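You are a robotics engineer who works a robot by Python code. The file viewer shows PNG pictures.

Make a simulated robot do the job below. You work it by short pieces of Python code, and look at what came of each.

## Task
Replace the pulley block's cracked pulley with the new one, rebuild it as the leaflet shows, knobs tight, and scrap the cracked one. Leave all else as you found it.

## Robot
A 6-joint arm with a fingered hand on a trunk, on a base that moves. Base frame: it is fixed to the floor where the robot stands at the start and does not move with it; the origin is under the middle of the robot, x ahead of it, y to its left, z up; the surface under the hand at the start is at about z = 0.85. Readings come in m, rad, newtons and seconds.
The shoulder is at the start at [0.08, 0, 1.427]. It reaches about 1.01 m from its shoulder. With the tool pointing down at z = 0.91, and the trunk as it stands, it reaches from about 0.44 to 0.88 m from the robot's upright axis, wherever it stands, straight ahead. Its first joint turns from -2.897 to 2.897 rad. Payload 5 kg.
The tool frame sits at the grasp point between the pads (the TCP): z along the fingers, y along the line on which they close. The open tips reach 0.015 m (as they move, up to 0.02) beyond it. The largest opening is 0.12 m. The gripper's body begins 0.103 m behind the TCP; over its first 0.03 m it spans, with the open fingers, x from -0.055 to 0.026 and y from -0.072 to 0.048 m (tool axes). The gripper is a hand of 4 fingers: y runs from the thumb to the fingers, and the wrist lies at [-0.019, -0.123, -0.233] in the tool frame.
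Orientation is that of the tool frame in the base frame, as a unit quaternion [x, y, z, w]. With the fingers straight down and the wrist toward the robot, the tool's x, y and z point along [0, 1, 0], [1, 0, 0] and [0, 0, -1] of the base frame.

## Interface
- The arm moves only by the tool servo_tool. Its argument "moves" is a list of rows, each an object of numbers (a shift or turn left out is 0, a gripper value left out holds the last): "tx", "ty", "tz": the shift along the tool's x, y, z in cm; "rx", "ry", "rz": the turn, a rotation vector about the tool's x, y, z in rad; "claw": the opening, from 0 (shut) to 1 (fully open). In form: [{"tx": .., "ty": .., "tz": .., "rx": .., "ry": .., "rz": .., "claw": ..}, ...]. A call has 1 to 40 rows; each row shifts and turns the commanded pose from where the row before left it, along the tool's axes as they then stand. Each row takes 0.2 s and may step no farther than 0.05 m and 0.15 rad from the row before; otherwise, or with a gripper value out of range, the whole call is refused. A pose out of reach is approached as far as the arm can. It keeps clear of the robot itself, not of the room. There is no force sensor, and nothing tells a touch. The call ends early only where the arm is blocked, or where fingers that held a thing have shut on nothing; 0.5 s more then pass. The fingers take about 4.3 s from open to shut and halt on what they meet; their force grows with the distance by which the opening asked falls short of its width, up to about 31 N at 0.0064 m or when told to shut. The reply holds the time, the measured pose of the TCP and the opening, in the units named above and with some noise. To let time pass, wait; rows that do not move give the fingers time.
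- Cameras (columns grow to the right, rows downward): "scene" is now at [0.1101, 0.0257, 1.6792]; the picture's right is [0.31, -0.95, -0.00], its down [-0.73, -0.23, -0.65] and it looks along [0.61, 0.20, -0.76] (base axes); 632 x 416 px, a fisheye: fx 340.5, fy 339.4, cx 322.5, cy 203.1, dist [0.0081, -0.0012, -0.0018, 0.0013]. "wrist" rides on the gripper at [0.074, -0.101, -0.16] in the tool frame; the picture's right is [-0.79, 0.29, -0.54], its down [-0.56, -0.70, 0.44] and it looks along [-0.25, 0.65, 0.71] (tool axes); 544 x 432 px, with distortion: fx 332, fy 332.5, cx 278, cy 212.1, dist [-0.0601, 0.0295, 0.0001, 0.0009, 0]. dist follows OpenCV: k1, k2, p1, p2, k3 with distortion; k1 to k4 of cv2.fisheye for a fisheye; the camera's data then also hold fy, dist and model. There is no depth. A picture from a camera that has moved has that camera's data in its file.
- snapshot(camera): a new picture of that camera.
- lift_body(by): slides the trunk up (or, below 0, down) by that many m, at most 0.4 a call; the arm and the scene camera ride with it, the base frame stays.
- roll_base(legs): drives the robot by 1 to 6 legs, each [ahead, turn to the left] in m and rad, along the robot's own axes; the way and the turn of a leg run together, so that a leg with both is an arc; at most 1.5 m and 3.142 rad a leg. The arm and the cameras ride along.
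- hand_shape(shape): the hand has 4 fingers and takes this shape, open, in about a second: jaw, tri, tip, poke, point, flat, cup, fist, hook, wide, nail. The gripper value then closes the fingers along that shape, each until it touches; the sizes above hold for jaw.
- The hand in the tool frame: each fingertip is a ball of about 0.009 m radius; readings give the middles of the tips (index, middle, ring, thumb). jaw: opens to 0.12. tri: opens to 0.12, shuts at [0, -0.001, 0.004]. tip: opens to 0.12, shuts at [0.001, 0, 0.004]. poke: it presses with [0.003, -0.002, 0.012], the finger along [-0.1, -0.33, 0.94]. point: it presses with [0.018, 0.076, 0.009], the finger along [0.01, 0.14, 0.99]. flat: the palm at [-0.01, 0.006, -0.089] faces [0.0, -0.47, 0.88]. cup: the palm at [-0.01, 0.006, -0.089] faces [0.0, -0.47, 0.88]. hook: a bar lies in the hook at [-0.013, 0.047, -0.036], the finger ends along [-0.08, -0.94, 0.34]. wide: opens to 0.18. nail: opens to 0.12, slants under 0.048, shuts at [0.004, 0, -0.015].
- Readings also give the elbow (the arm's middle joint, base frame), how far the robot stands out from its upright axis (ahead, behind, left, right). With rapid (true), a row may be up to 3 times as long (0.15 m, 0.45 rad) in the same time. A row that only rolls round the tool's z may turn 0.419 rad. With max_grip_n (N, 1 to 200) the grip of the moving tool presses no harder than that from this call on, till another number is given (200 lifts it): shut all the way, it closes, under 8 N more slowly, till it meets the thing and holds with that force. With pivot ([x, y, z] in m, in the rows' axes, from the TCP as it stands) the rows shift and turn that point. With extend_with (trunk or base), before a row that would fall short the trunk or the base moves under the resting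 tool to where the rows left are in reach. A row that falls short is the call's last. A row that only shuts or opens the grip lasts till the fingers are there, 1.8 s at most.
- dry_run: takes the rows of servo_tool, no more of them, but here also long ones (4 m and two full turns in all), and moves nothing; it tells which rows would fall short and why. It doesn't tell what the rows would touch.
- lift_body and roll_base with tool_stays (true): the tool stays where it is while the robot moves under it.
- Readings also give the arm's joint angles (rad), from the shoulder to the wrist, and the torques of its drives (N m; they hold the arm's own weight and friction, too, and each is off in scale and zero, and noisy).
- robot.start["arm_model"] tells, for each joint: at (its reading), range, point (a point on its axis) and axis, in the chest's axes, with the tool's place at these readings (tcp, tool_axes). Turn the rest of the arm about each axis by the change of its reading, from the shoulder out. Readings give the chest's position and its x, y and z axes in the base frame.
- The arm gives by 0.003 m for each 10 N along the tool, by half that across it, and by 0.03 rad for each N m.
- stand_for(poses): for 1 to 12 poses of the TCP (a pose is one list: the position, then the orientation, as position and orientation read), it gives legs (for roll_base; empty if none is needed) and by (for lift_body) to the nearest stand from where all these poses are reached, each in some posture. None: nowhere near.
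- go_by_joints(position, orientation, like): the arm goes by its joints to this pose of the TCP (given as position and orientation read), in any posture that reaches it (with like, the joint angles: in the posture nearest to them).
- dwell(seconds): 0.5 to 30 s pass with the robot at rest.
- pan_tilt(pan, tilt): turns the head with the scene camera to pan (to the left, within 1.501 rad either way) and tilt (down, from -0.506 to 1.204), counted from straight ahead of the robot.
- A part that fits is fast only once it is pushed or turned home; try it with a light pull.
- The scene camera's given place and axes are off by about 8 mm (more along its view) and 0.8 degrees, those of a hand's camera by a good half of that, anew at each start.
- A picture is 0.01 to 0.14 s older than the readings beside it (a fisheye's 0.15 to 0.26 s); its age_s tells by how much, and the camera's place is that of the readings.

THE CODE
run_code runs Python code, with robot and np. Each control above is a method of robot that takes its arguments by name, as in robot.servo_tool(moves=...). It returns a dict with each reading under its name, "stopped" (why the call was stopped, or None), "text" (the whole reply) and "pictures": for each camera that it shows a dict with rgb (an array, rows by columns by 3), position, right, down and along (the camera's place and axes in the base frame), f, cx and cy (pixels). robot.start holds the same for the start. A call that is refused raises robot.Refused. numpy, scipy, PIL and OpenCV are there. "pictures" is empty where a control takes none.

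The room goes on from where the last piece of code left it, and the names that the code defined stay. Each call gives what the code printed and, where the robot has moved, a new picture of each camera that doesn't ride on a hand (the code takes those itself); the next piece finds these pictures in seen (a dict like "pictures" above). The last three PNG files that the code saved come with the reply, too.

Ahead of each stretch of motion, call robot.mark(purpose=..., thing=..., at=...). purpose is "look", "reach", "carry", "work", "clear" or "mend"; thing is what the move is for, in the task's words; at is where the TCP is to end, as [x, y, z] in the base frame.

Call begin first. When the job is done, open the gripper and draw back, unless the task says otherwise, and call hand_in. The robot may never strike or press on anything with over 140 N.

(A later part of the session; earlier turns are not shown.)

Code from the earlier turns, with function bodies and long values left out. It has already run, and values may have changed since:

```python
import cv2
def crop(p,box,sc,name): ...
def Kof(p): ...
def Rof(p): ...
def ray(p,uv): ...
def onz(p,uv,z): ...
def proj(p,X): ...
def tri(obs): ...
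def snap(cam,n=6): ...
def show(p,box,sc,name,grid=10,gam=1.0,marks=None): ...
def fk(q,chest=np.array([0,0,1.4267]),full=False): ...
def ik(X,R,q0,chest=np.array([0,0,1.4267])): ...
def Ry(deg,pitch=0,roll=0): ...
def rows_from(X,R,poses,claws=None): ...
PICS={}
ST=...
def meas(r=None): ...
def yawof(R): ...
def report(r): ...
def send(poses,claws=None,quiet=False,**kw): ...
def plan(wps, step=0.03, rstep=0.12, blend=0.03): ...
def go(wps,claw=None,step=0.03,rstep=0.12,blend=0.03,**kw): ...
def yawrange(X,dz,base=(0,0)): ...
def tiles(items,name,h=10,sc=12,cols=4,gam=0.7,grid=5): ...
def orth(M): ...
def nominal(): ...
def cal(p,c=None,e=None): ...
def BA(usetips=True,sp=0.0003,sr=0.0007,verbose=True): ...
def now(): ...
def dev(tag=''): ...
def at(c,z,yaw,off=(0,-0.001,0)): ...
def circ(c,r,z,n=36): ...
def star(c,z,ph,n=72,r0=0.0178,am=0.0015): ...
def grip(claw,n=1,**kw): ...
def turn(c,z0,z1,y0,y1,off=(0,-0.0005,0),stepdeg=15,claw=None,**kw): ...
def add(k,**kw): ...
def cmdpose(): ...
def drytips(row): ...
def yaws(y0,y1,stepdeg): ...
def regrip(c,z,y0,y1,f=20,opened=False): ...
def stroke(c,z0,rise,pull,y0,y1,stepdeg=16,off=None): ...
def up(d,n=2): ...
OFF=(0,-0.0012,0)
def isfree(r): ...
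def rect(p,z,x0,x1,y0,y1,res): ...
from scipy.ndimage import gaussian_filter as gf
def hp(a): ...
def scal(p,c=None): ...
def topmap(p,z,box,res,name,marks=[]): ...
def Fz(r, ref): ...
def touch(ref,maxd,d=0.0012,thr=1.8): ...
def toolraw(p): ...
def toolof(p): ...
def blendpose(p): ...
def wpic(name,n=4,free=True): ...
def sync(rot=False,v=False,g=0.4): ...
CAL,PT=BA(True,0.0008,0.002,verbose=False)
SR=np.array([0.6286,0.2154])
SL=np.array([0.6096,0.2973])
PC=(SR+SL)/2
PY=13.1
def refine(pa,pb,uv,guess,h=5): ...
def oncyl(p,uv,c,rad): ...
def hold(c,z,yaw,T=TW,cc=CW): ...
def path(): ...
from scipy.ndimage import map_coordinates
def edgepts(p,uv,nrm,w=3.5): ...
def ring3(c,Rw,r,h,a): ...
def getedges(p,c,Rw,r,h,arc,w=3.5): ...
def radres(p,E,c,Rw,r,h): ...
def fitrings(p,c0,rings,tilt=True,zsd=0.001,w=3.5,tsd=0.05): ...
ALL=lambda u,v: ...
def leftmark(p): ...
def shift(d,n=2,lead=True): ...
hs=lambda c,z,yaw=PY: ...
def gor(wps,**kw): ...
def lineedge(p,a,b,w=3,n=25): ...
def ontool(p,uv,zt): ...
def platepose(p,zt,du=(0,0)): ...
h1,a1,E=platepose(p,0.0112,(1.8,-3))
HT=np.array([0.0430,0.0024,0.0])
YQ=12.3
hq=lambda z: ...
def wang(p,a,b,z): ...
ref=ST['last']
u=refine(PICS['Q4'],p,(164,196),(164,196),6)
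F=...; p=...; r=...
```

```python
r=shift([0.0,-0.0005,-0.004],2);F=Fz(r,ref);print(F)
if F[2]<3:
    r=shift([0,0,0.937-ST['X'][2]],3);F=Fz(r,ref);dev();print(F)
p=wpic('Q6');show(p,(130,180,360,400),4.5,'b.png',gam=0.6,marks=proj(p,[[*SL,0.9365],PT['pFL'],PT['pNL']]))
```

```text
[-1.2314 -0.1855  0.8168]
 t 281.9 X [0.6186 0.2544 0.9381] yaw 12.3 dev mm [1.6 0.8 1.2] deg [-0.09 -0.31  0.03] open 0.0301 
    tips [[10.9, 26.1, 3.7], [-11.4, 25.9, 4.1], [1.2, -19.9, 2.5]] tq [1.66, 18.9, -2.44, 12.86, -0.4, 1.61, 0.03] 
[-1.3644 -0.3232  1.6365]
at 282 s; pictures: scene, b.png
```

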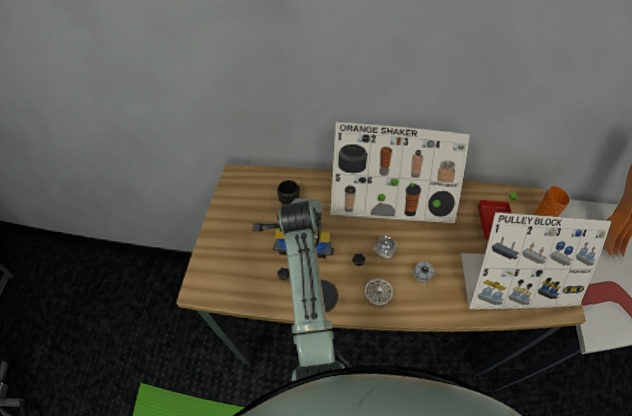

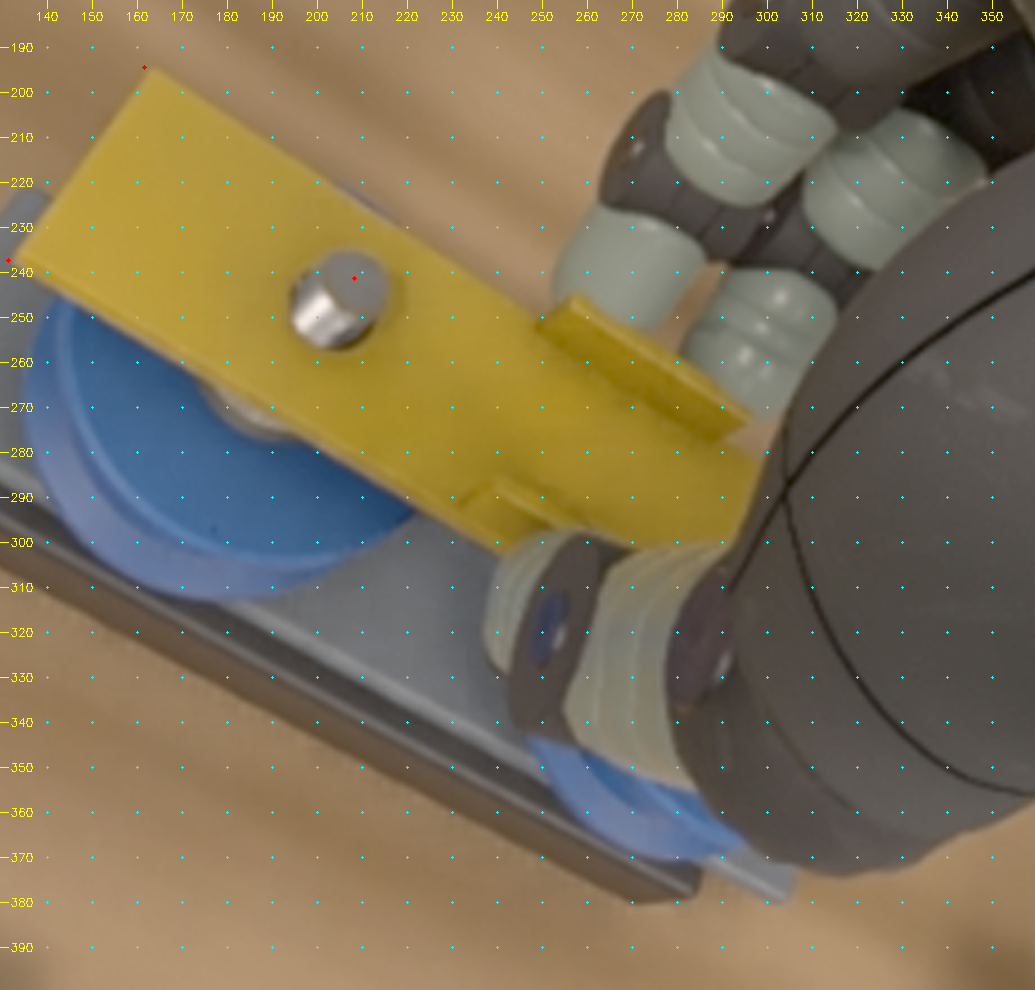

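```python
robot.mark(purpose='clear',thing='top plate',at=[*PC,0.98])
grip(0.44);sync()
K1=onz(cal(PICS['Wt3']),(272.8,285),0.8803);print(K1);K1=K1[:2]
robot.mark(purpose='reach',thing='first knob',at=[*K1,0.877])
gor([at(PC,0.985,PY,OFF),at(K1,0.975,20,OFF),at(K1,0.90,20,OFF)],step=0.028,blend=0.025);dev()
p=wpic('K0');show(p,(200,230,330,360),7,'a.png',gam=0.6,marks=proj(p,np.r_[star(K1,0.8777,50),[[*K1,0.8803]]]))
show(p,(0,10,240,220),4.2,'b.png',gam=0.6,grid=20,marks=proj(p,[PT[k] for k in ['pFR','pNR','sR']]))
```

```text
[0.6229 0.0852 0.8803]
 t 286.3 X [0.6247 0.0856 0.899 ] yaw 19.9 dev mm [ 0.9  0.  -0.9] deg [-0.09 -0.13 -0.08] open 0.0541 
    tips [[10.3, 35.3, 5.1], [-9.5, 36.8, 3.4], [0.4, -37.3, 3.3]] tq [1.14, 15.58, -2.65, 12.86, 0.3, 1.41, -0.02]
at 286 s; pictures: scene, a.png, b.png
```

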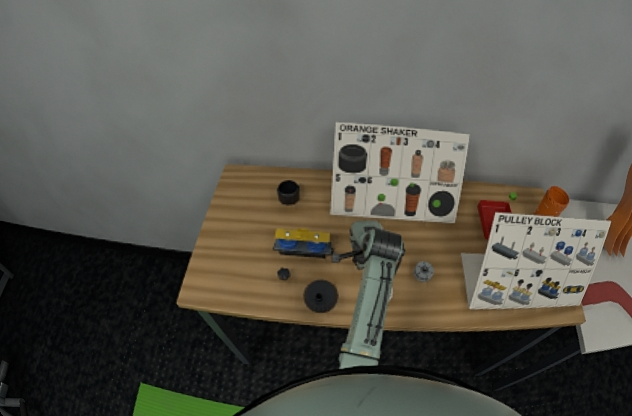

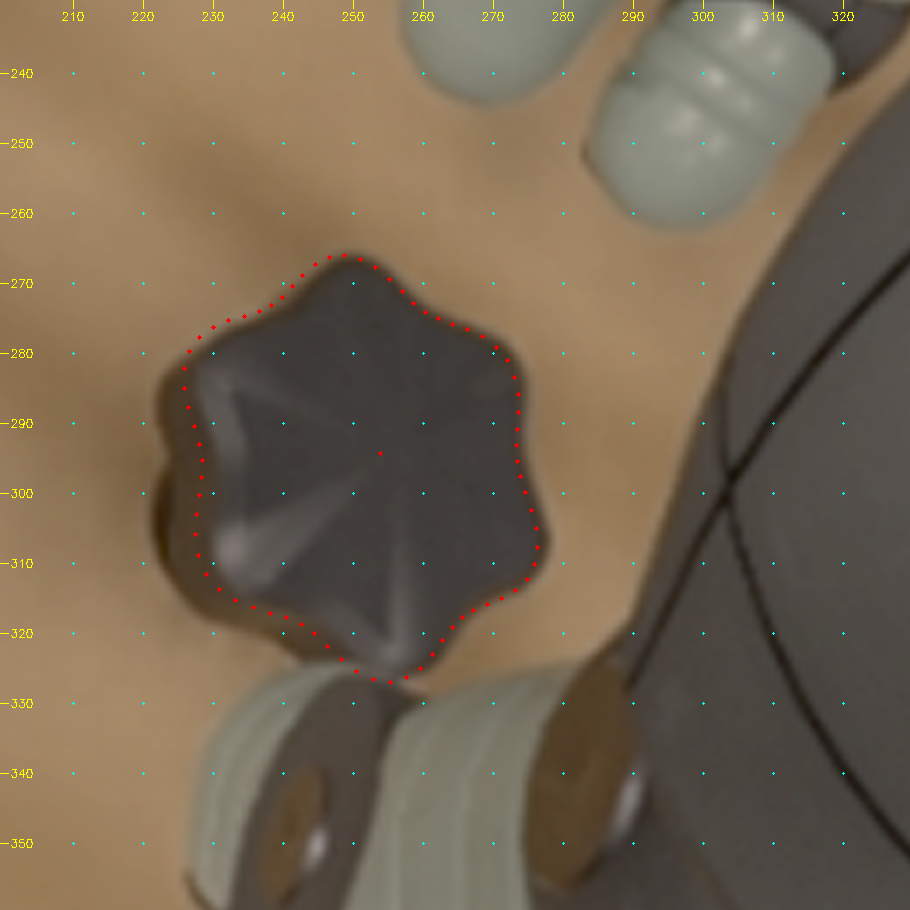

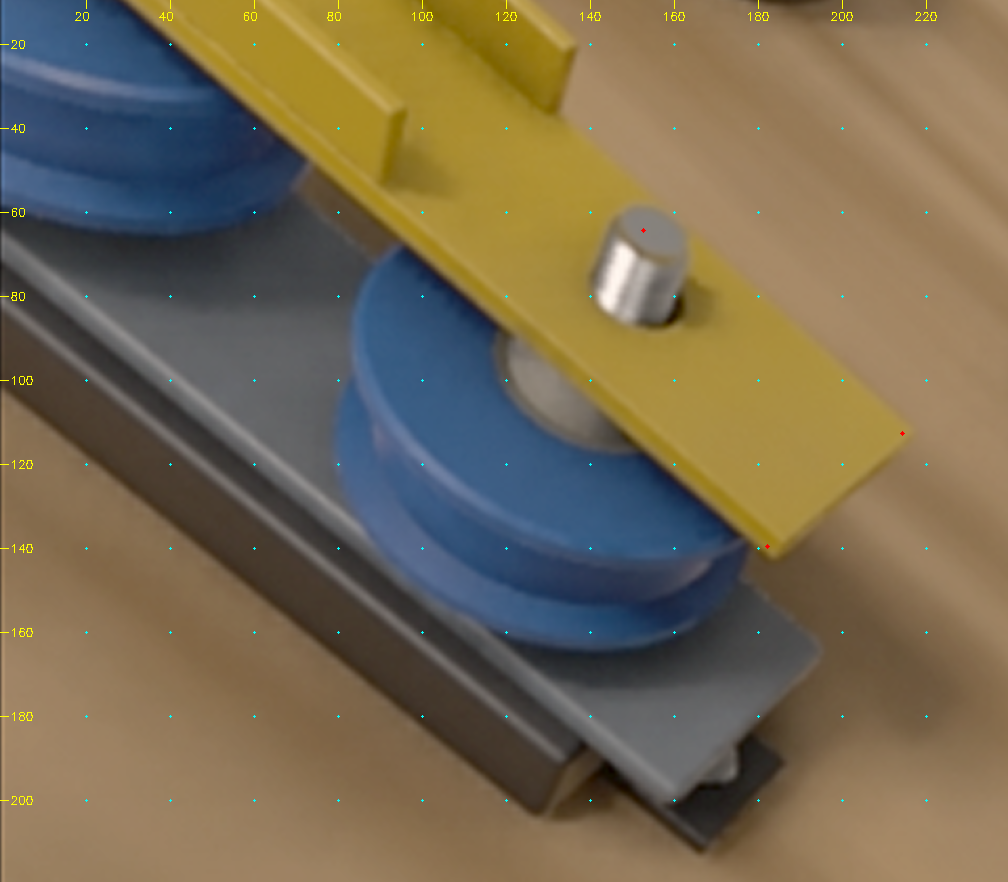

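```python
K1=np.array([0.6233,0.0848]);OK_=(0,-0.0015,0)
go([at(K1,0.8765,20,OK_)],step=0.008,quiet=True);sync()
p=wpic('K1');r=grip(0.0,max_grip_n=20);sync();dev('closed')
p=wpic('K2');show(p,(210,230,330,350),8,'a.png',gam=0.6,marks=proj(p,np.r_[star(K1,0.8777,50),[[*K1,0.8803]]]))
robot.mark(purpose='carry',thing='first knob onto its stud',at=[*SR,0.959])
if 0.023<r['opening']<0.033:
    gor([at(K1,0.995,40,OK_),at(SR,0.998,101.5,OK_),at(SR,0.976,101.5,OK_)],step=0.022,rstep=0.14,blend=0.02);dev()
    p=wpic('K3');show(p,(210,230,330,350),8,'b.png',gam=0.6,marks=proj(p,np.r_[star(SR,0.9772,11.5),[[*SR,0.9798]],circ(SR,0.005,0.926,12)]))
    q=cal(PICS['Wl']);show(q,(210,230,330,350),8,'c.png',gam=0.6,marks=proj(q,np.r_[star(SR,0.9772,10),[[*SR,0.9798]],circ(SR,0.005,0.926,12)]))
```

```text
closed t 289.2 X [0.6253 0.0849 0.8749] yaw 19.9 dev mm [ 0.8 -0.6 -2. ] deg [-0.18 -0.27 -0.09] open 0.0312 
    tips [[12.4, 23.2, 4.1], [-11.5, 22.4, 4.0], [0.1, -24.7, 3.5]] tq [1.6, 16.03, -2.62, 12.43, 0.38, 1.32, -0.06] 
 t 292.9 X [0.6286 0.217  0.9767] yaw 101.3 dev mm [0.4 0.  0.6] deg [-0.1  -0.25 -0.18] open 0.0299 
    tips [[11.6, 21.2, 4.0], [-11.5, 22.4, 4.0], [0.3, -23.8, 3.0]] tq [1.79, 24.36, -2.52, 11.32, 1.32, 0.17, -0.02]
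at 293 s; pictures: scene, a.png, b.png, c.png
```

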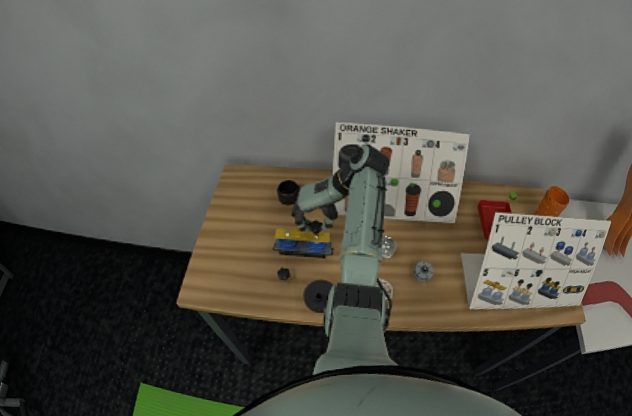

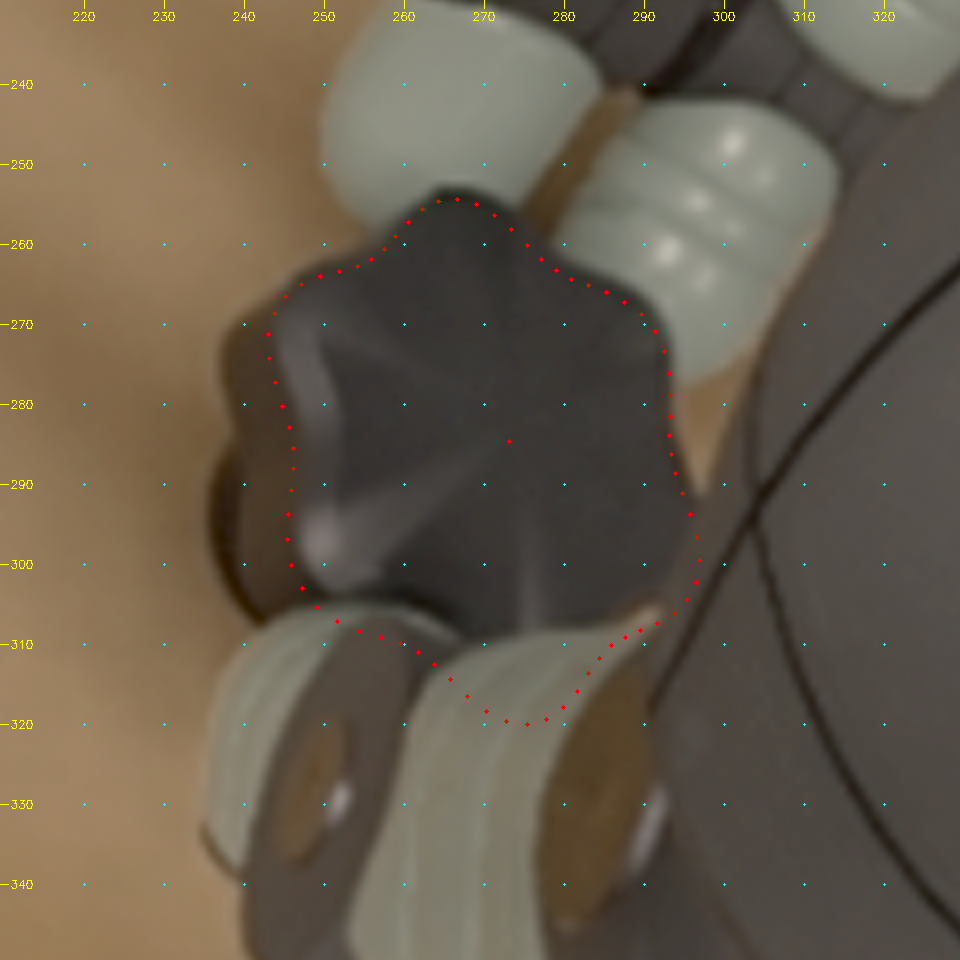

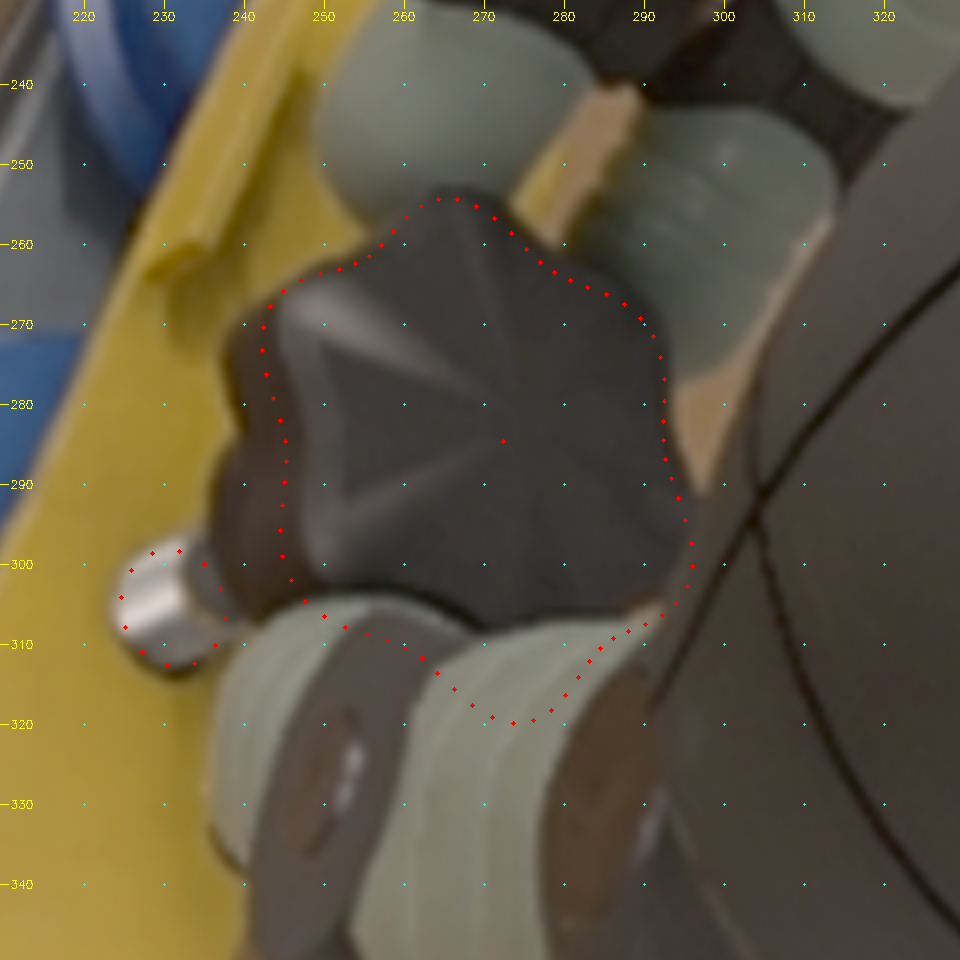

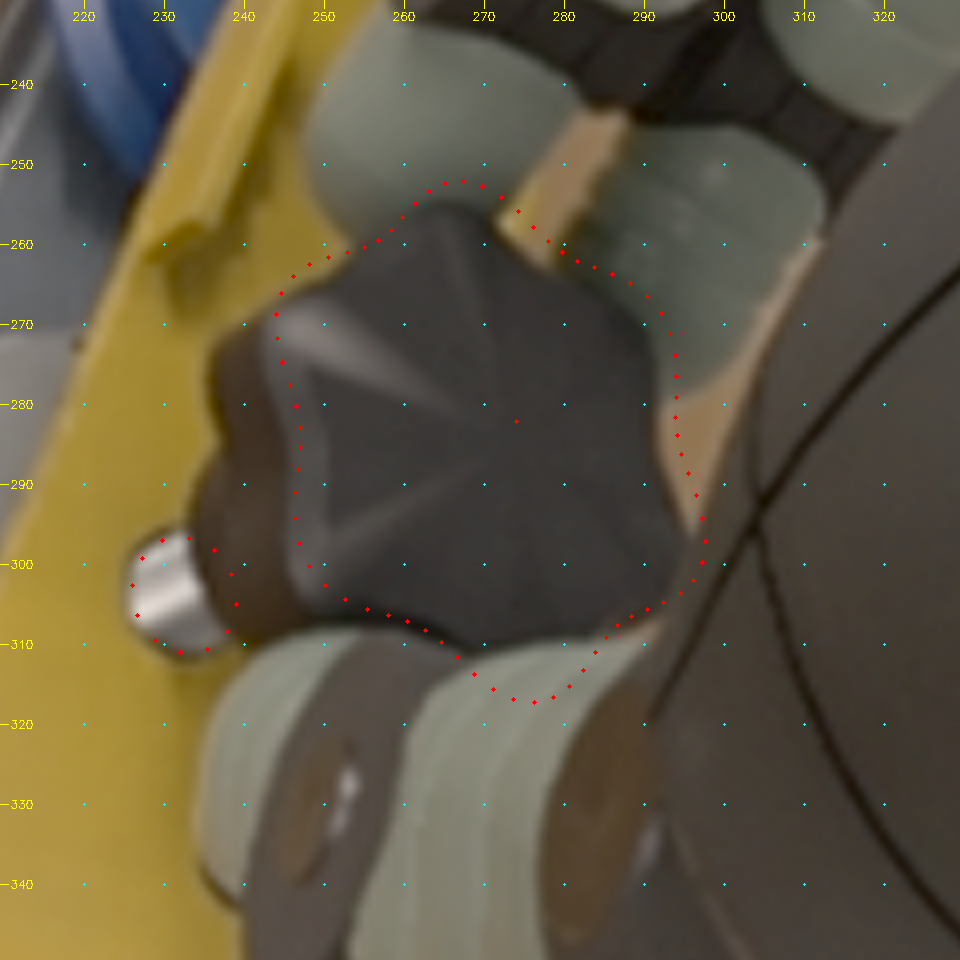

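```python
p2=cal(PICS['K2']);zt=p2['tool'][0][2]-0.8803;kt=ontool(p,(274.3,282.3),zt)[0];X,R=p['tool'];kw=X+R@kt
st=onz(p,(230.5,305.6),0.926);print('knob in tool',kt,'world',kw,'stud',st)
# check on a picture with the knob on its stud
q=cal(PICS['W7']);print('check',onz(q,(272,281.5),0.9574)-SR.tolist().__add__([0]),onz(q,(208.6,290),0.9116)-PT['cr2'])
d=st[:2]-kw[:2];print(d)
ref=ST['last'];r=shift([d[0],d[1],-0.009],3);F=Fz(r,ref);dev();print(F);ref=r
p=wpic('K4');show(p,(180,230,330,380),6.5,'a.png',gam=0.6,marks=proj(p,np.r_[star(SR,p['tool'][0][2]-zt-0.0026,11.5),[[*SR,p['tool'][0][2]-zt]],circ(SR,0.005,0.926,12)]))
r=shift([0,0,-0.006],4);F=Fz(r,ref);dev();print(F)
p=wpic('K5',free=False);show(p,(180,230,330,380),6.5,'b.png',gam=0.6)
```

```text
knob in tool [-0.0002  0.     -0.0038] world [0.6287 0.2171 0.9803] stud [0.6282 0.215  0.926 ]
check [-0.0007 -0.0021  0.9574] [ 0.0003 -0.0012  0.    ]
[-0.0004 -0.0021]
 t 294.0 X [0.6284 0.2147 0.9675] yaw 101.3 dev mm [ 0.7 -0.1  0.4] deg [-0.1  -0.19 -0.18] open 0.0299 
    tips [[11.6, 21.2, 4.0], [-11.5, 22.4, 4.0], [0.3, -23.8, 3.0]] tq [1.28, 24.24, -2.49, 11.38, 1.23, 0.17, -0.05] 
[-0.0965 -0.2058  0.3455]
 t 295.2 X [0.6286 0.215  0.961 ] yaw 101.5 dev mm [ 0.7  0.1 -0.2] deg [-0.03 -0.22 -0.05] open 0.0306 
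    tips [[11.0, 22.5, 3.9], [-11.5, 22.7, 4.6], [0.9, -24.0, 2.8]] tq [2.0, 24.9, -2.56, 10.83, 1.12, 0.11, -0.08] 
[-0.1545  0.7683 -0.0079]
at 295 s; pictures: scene, a.png, b.png
```

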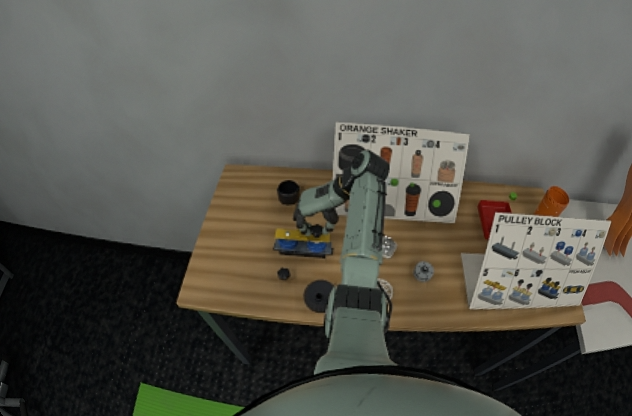

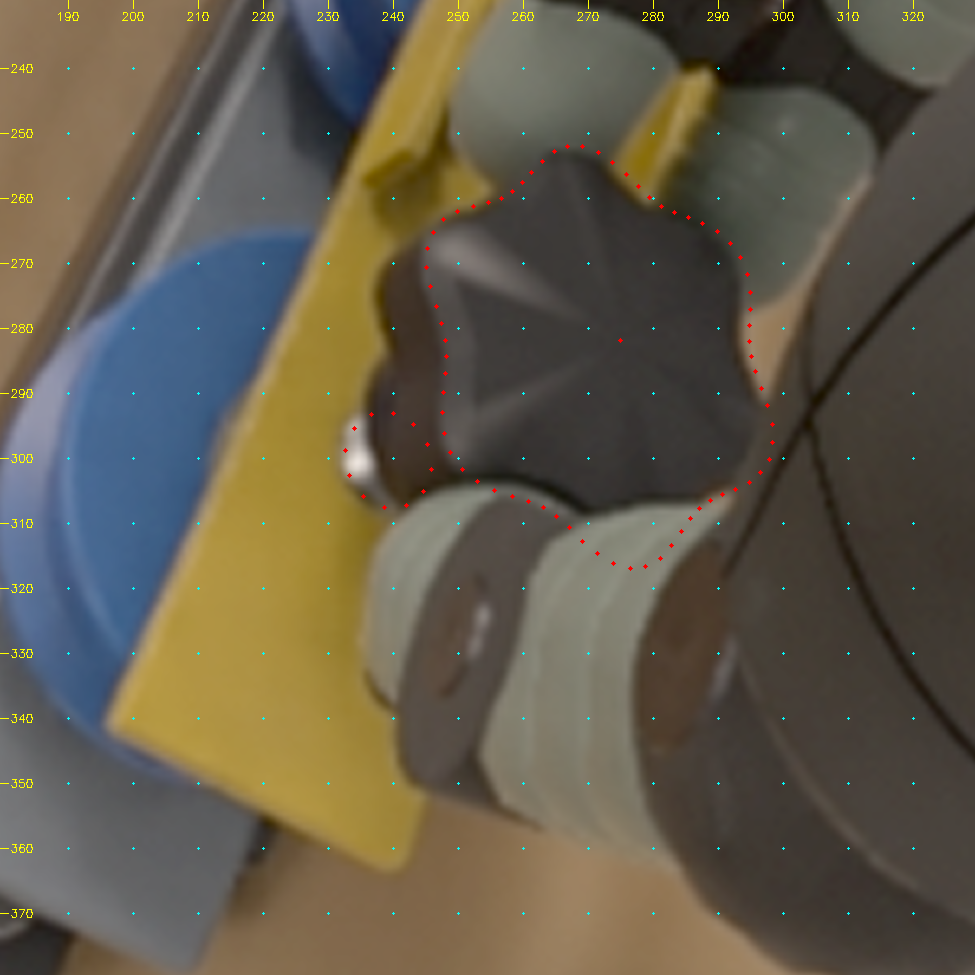

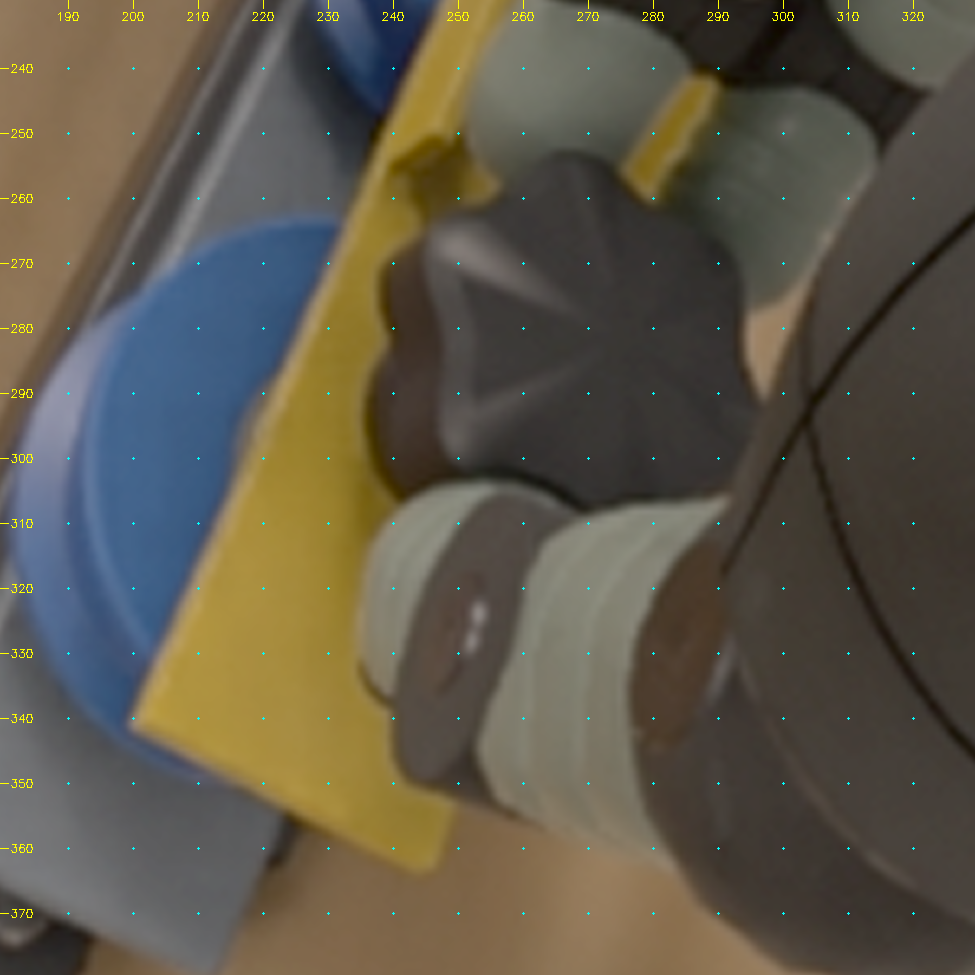

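```python
r=shift([0,0,0.9572-ST['X'][2]],3);F=Fz(r,ref);dev();print(F)
if F[2]<2.5: touch(ref,0.0024,thr=2.5)
p=wpic('K6',free=False);show(p,(180,230,330,380),6.5,'a.png',gam=0.6)
robot.mark(purpose='work',thing='screw on the first knob',at=[*SR,0.953])
CR=np.array([0.6282,0.2153]);z=ST['X'][2]
r=stroke(CR,z,-0.00075,0,101.5,-78.5,stepdeg=12,off=(0,0,0));dev('end')
p=wpic('K7',free=False);show(p,(180,220,330,370),6.5,'b.png',gam=0.6,marks=proj(p,np.r_[star(SR,0.959,11.5),[[*SR,0.9616]],[PT['pFR']]]))
```

```text
t 296.1 X [0.6284 0.2157 0.9581] yaw 101.5 dev mm [0.5 0.9 0.9] deg [ 0.07 -0.29 -0.04] open 0.0306 
    tips [[11.0, 22.5, 3.9], [-11.5, 22.7, 4.6], [1.3, -24.6, 3.4]] tq [1.45, 23.62, -2.59, 10.21, 0.8, 0.11, -0.06] 
[-0.0591  0.5569  2.2463]
z 0.9562 F [-0.8  0.4  6.6]
end t 300.1 X [0.6284 0.2141 0.9579] yaw -78.5 dev mm [ 0.2 -1.   2.3] deg [-0.15 -0.16  0.05] open 0.0304 
    tips [[12.5, 21.4, 3.8], [-11.0, 23.2, 4.1], [-0.9, -24.8, 2.7]] tq [1.76, 21.2, -2.49, 9.05, -0.75, -0.59, -0.12]
at 300 s; pictures: scene, a.png, b.png
```

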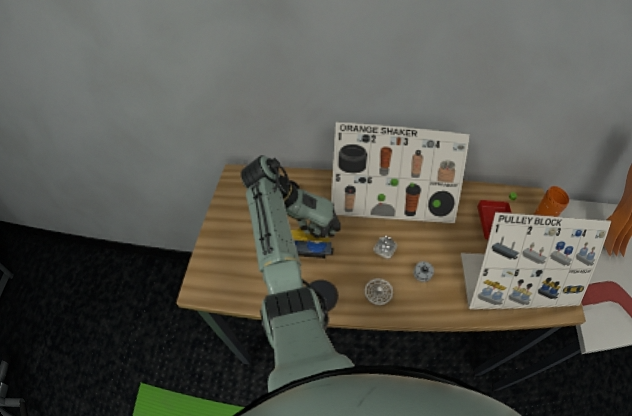

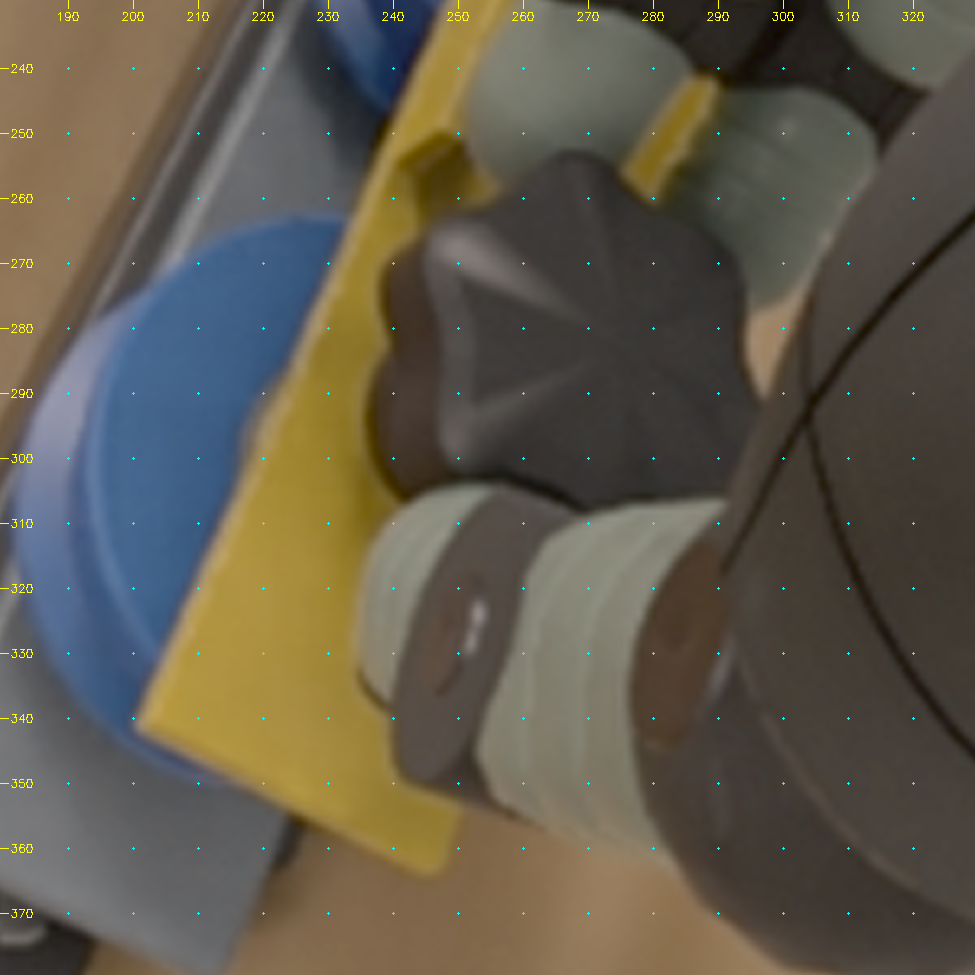

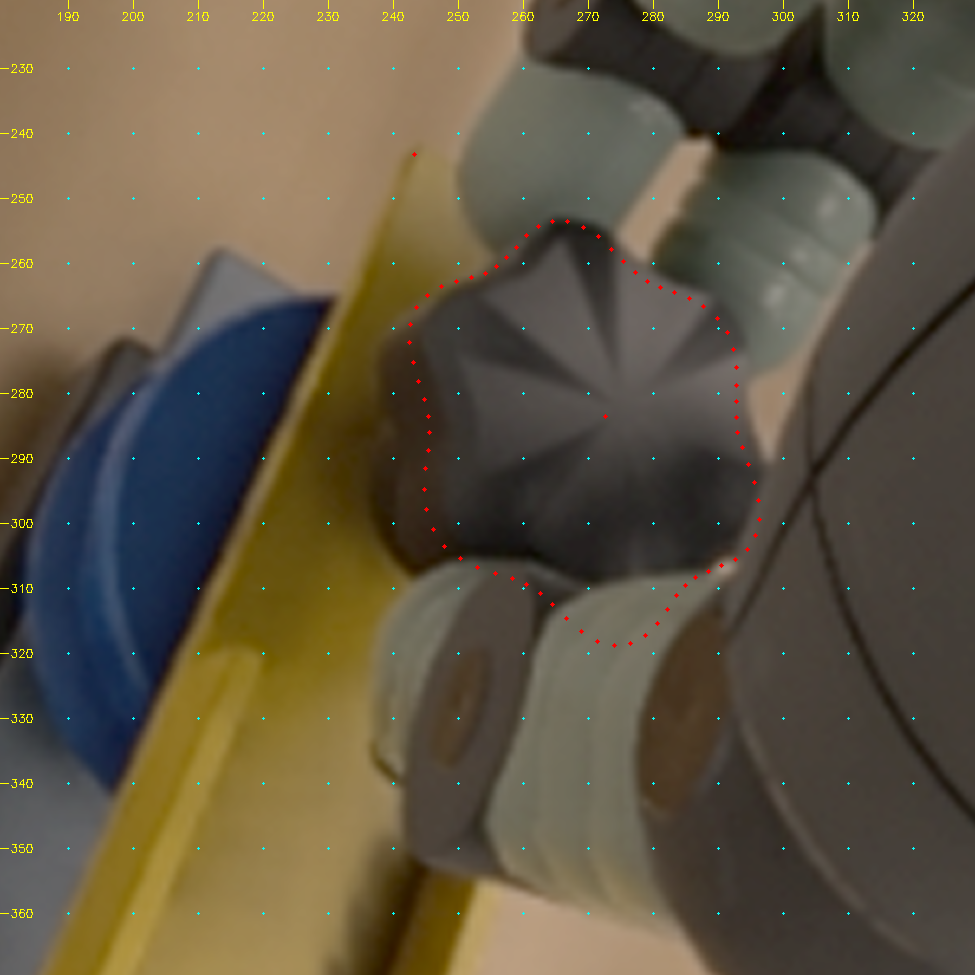

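```python
r=up(0.0058,3);dev('pull')
p=wpic('K8',free=False);print(refine(PICS['K7'],p,(213,259),(213,259),6))
```

```text
pull t 300.8 X [0.6292 0.2152 0.9598] yaw -78.3 dev mm [ 0.9  0.3 -2. ] deg [-0.24  0.17  0.17] open 0.0301 
    tips [[12.5, 21.4, 3.8], [-11.0, 23.2, 4.1], [0.2, -25.3, 3.4]] tq [1.62, 25.73, -2.42, 12.04, -2.02, -0.89, -0.07] 
[211.7244 258.3204]
at 301 s; pictures: scene
```

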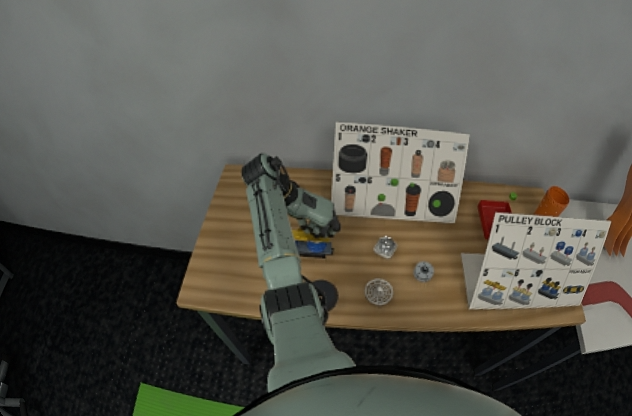

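```python
OFF=(0,-0.0007,0);CR=np.array([0.6283,0.2153])
for i in range(2,8):
    z=0.9590-0.00075*(i-1)
    regrip(CR,z,-78.5,101.5)
    r=stroke(CR,z,-0.001,0,101.5,-78.5);X,R=dev('end %d'%i)
    p=wpic('KR%d'%i,free=False)
    if r['stopped'] or abs(r['joint torques'][6])>0.4: break
show(p,(180,220,330,370),6.5,'b.png',gam=0.6,marks=proj(p,np.r_[star(SR,0.954,11.5),[[*SR,0.9566]],[PT['pFR']]]))
```

```text
closed t 307.0 X [0.6283 0.216  0.9573] yaw 101.6 dev mm [ 0.2  0.2 -0.8] deg [ 0.13 -0.06  0.05] open 0.0296 
    tips [[10.5, 22.6, 4.3], [-10.3, 23.1, 4.7], [-0.1, -24.6, 3.3]] tq [1.43, 24.28, -2.37, 11.41, 1.34, 0.1, -0.01] 
end 2 t 310.1 X [0.6287 0.214  0.957 ] yaw -78.6 dev mm [ 0.1 -0.6 -0.2] deg [-0.3 -0.2 -0.1] open 0.0277 
    tips [[11.6, 22.0, 4.8], [-11.2, 22.0, 5.2], [1.5, -24.6, 3.6]] tq [0.89, 23.77, -2.42, 10.31, -1.21, -0.79, -0.16] 
closed t 316.4 X [0.6289 0.2163 0.9578] yaw 101.7 dev mm [0.7 0.9 0.1] deg [ 0.24 -0.12  0.18] open 0.029 
    tips [[12.1, 21.6, 4.9], [-11.2, 23.3, 5.5], [-0.3, -24.9, 3.1]] tq [1.92, 25.66, -2.75, 11.34, 1.26, 0.17, -0.05] 
end 3 t 319.6 X [0.6291 0.2131 0.9557] yaw -78.6 dev mm [ 0.4 -1.7 -0.9] deg [-0.17 -0.09 -0.08] open 0.0287 
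    tips [[11.7, 22.2, 5.6], [-11.2, 23.3, 5.5], [-1.1, -26.3, 3.5]] tq [2.18, 25.41, -2.63, 11.1, -1.52, -0.01, -0.03] 
closed t 325.7 X [0.6294 0.2161 0.9564] yaw 101.4 dev mm [ 1.2  0.4 -0.4] deg [-0.03 -0.01 -0.11] open 0.0293 
    tips [[11.0, 22.3, 4.9], [-12.2, 22.1, 4.6], [0.5, -25.1, 2.6]] tq [3.06, 24.53, -2.73, 11.41, 0.77, 0.0, -0.08] 
end 4 t 328.7 X [0.628  0.2136 0.9555] yaw -78.6 dev mm [-0.7 -0.8  0. ] deg [-0.23 -0.1  -0.05] open 0.0284 
    tips [[11.0, 22.3, 4.9], [-12.5, 21.1, 4.9], [-0.1, -26.8, 3.7]] tq [1.29, 22.51, -2.79, 9.84, -0.95, -0.34, -0.03] 
closed t 334.7 X [0.6273 0.2143 0.9569] yaw 101.3 dev mm [-0.8 -1.4  1. ] deg [ 0.07 -0.05 -0.16] open 0.0283 
    tips [[11.6, 22.7, 4.3], [-10.4, 24.1, 5.3], [-0.3, -24.8, 2.9]] tq [1.69, 24.6, -2.28, 11.19, 1.29, 0.05, -0.02] 
end 5 t 337.7 X [0.6275 0.2153 0.955 ] yaw -78.6 dev mm [-1.3  0.6  0.2] deg [-0.09 -0.18 -0.07] open 0.0274 
    tips [[11.6, 22.7, 4.3], [-11.9, 23.2, 4.1], [-0.3, -24.8, 2.9]] tq [2.03, 22.35, -2.55, 10.14, -1.38, -0.79, -0.15] 
closed t 343.8 X [0.6277 0.2155 0.9552] yaw 101.6 dev mm [-0.4 -0.6  0.1] deg [ 0.01 -0.06  0.12] open 0.028 
    tips [[10.8, 22.8, 3.8], [-12.6, 21.8, 4.7], [-0.3, -26.1, 3.1]] tq [0.8, 25.51, -2.68, 11.29, 1.67, 0.28, -0.05] 
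end 6 t 346.8 X [0.628  0.2144 0.9534] yaw -78.2 dev mm [-0.7  0.2 -0.8] deg [-0.32 -0.33  0.3 ] open 0.0269 
    tips [[11.8, 22.4, 5.8], [-10.9, 21.2, 5.3], [-1.3, -25.1, 3.1]] tq [2.98, 26.39, -2.5, 11.7, -2.5, 0.11, 0.14] 
closed t 352.9 X [0.629 0.215 0.955] yaw 101.5 dev mm [ 0.2 -1.   0.3] deg [ 0.04 -0.04  0.05] open 0.0289 
    tips [[11.8, 23.1, 5.0], [-12.1, 23.2, 5.2], [0.4, -24.1, 3.0]] tq [1.28, 24.74, -2.49, 10.96, 1.23, -0.01, -0.02] 
end 7 t 356.0 X [0.6278 0.2143 0.9537] yaw -78.4 dev mm [-0.8 -0.4  0.5] deg [-0.39 -0.4   0.12] open 0.0288 
    tips [[10.7, 22.0, 3.9], [-12.4, 22.1, 5.1], [0.4, -24.1, 3.0]] tq [3.0, 22.57, -2.5, 9.61, -1.49, -0.31, -0.08]
at 356 s; pictures: scene, b.png
```

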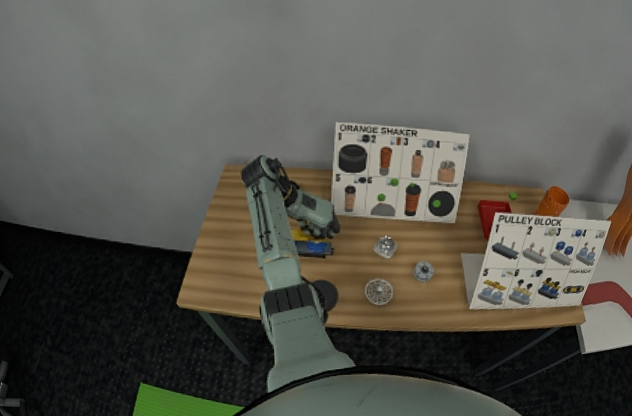

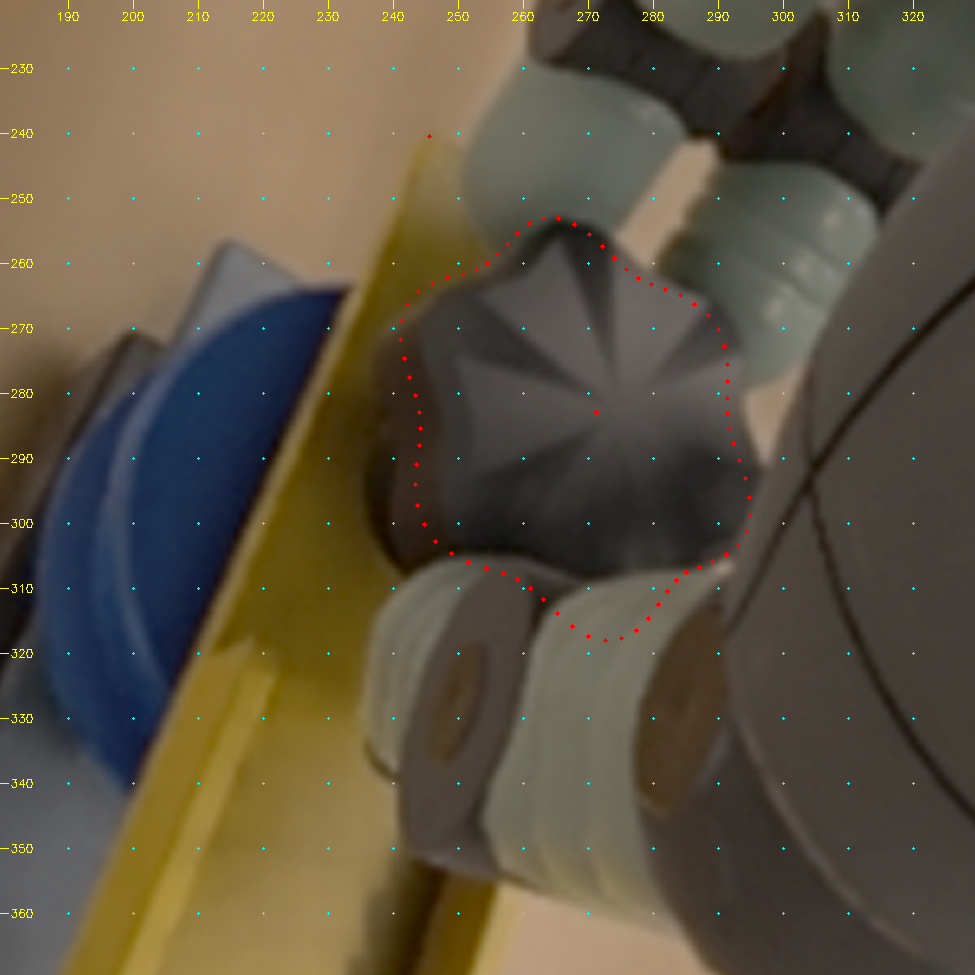

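```python
def knobphase(p,ztop,c):
    # fit of the star's upper right outline: centre and phase
    best=None;X,R=p['tool'];y=yawof(R)
    g=cv2.cvtColor(p['rgb'],cv2.COLOR_RGB2GRAY).astype(float);im=gf(p['rgb'].astype(float),(0.6,0.6,0))
    G=np.sqrt(sum(np.gradient(im[...,k],axis=0)**2+np.gradient(im[...,k],axis=1)**2 for k in range(3)));G=np.sqrt(G)
    a=np.radians(y+np.linspace(-95,75,60))
    for ph in np.arange(-30,30,1.0):
        r=0.0178+0.0015*np.cos(6*(a-np.radians(y+30+ph)));uv=proj(p,np.c_[c[0]+r*np.cos(a),c[1]+r*np.sin(a),np.full(len(a),ztop-0.0026)])
        D=np.array([(du,dv) for du in np.arange(-4,4.1,.5) for dv in np.arange(-4,4.1,.5)])
        q=uv[None]+D[:,None];s=map_coordinates(G,[q[...,1],q[...,0]],order=1).mean(1);i=s.argmax()
        if best is None or s[i]>best[0]: best=(s[i],ph,D[i])
    return best[1],best[2]
print(knobphase(cal(PICS['KR7']),0.9573,SR),knobphase(cal(PICS['W5']),0.9566,SR),knobphase(cal(PICS['Ws7']),0.961,SR))
z=0.9538
regrip(CR,z,-78.5,101.5,f=31);p=wpic('tmp',free=False);print(knobphase(p,0.9573,SR))
def tighten(c,z,y0,ys,name,lim=0.45,cs=None):
    y=y0
    for y1 in ys:
        r=stroke(c,z,0.00075*(y1-y)/180,0,y,y1,stepdeg=8);z+=0.00075*(y1-y)/180;y=y1
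        p=wpic(name,free=False);ph=knobphase(p,0.957,cs if cs is not None else c);t=r['joint torques']
        print('yaw',y,'lag %.1f'%(yawof(toolraw(PICS[name])[1])-y),'tq',t,'phase',ph,r['opening'],r['stopped'])
        if r['stopped'] or abs(t[6])>lim or abs(ph[0])>8: break
    return y,z,p
y,z,p=tighten(CR,z,101.5,[56.5,11.5,-33.5,-78.5],'KR8')
show(p,(180,220,330,370),6.5,'b.png',gam=0.6)
```

```text
(np.float64(0.0), array([2.5, 0.5])) (np.float64(0.0), array([1. , 0.5])) (np.float64(16.0), array([ 3., -4.]))
closed t 362.7 X [0.6309 0.2169 0.9526] yaw 101.6 dev mm [ 2.7  1.2 -1.5] deg [ 0.35 -0.25  0.09] open 0.0256 
    tips [[12.5, 21.6, 4.2], [-11.6, 20.5, 5.7], [0.2, -25.2, 3.7]] tq [1.75, 23.1, -2.45, 10.55, 1.01, -0.91, 0.1] 
(np.float64(3.0), array([ 0.5, -0.5]))
yaw 56.5 lag 0.7 tq [0.07, 19.24, -2.46, 12.11, 1.41, 0.36, 0.14] phase (np.float64(6.0), array([1., 0.])) 0.0246 None
yaw 11.5 lag 0.3 tq [-1.18, 17.89, -2.51, 12.34, 0.81, 1.18, 0.15] phase (np.float64(3.0), array([ 0.5, -0.5])) 0.0248 None
yaw -33.5 lag 0.5 tq [-0.07, 21.35, -2.55, 12.09, -0.86, 1.24, 0.12] phase (np.float64(5.0), array([-1.,  0.])) 0.0243 None
yaw -78.5 lag 0.6 tq [1.58, 28.02, -2.53, 12.45, -1.72, 0.27, 0.27] phase (np.float64(13.0), array([1., 0.])) 0.0237 None
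at 370 s; pictures: scene, b.png
```

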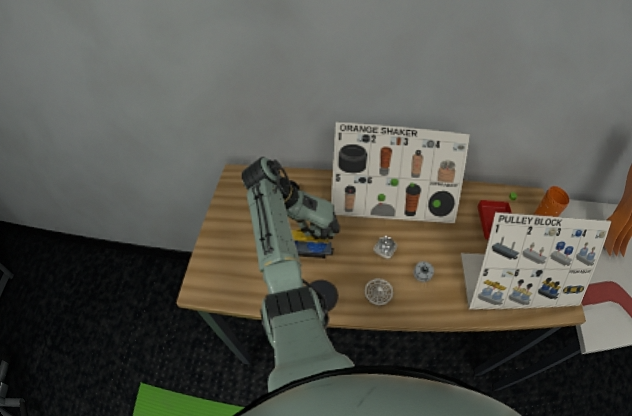

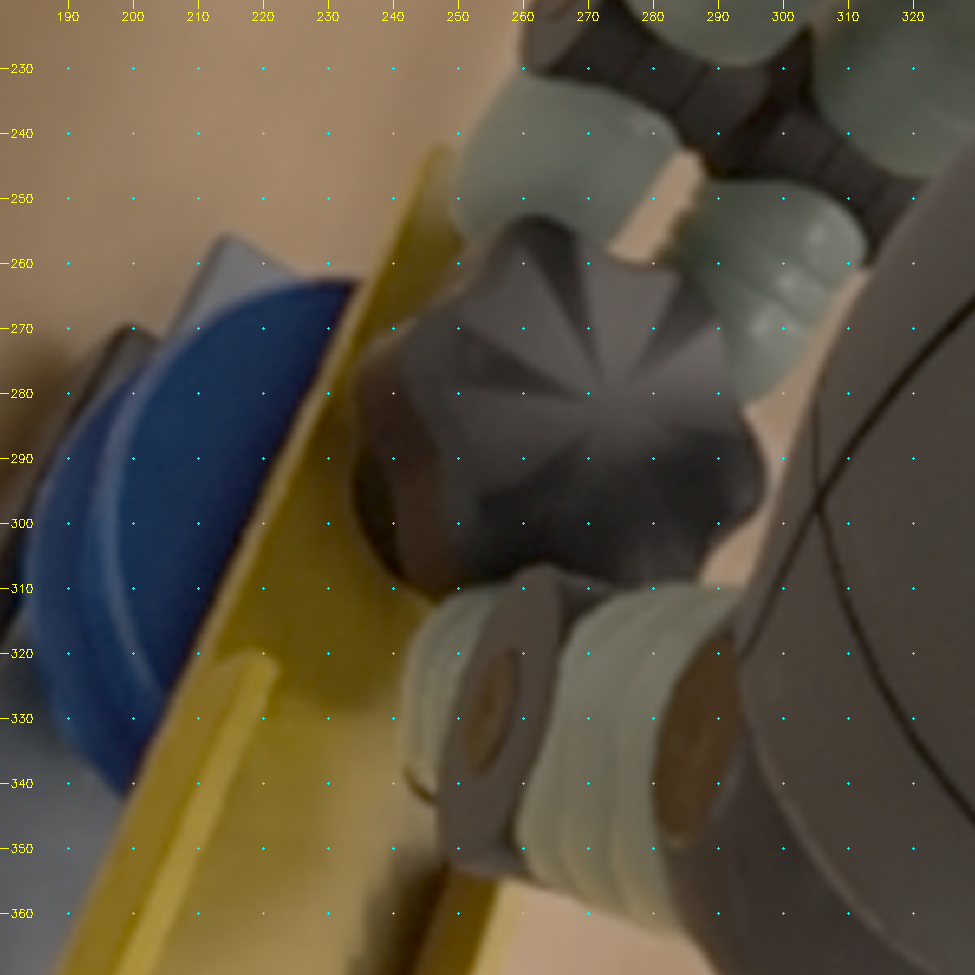

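```python
print(robot.dry_run(moves=[dict(rz=0.15),dict(rz=0.15),dict(rz=0.1)])['text'][:150])
for y1 in [-86.5,-94.5]:
    y,z,p=tighten(CR,z,y,[y1],'KR9');print(ST['last']['fingertips'])
    if abs(ST['last']['joint torques'][6])>0.8: break
show(p,(180,220,330,370),6.5,'b.png',gam=0.6)
```

```text
every row is in reach
fingertips at the last pose, as now bent (base frame): [[0.635, 0.192, 0.949], [0.613, 0.197, 0.948], [0.597, 0.226, 1.03], [0.6
yaw -86.5 lag 0.8 tq [1.64, 29.14, -2.67, 12.78, -1.85, -0.19, 0.28] phase (np.float64(14.0), array([0.5, 0. ])) 0.0235 None
[[0.0107, 0.0205, 0.0036], [-0.0124, 0.0196, 0.0054], [-0.0328, -0.0043, -0.0772], [-0.0048, -0.0247, 0.0025]]
yaw -94.5 lag 0.8 tq [2.27, 29.17, -2.61, 12.24, -1.83, -0.09, 0.35] phase (np.float64(14.0), array([ 0., -1.])) 0.0234 None
[[0.0122, 0.0214, 0.0038], [-0.0124, 0.0196, 0.0054], [-0.0328, -0.0043, -0.0772], [-0.0048, -0.0247, 0.0025]]
at 371 s; pictures: scene, b.png
```

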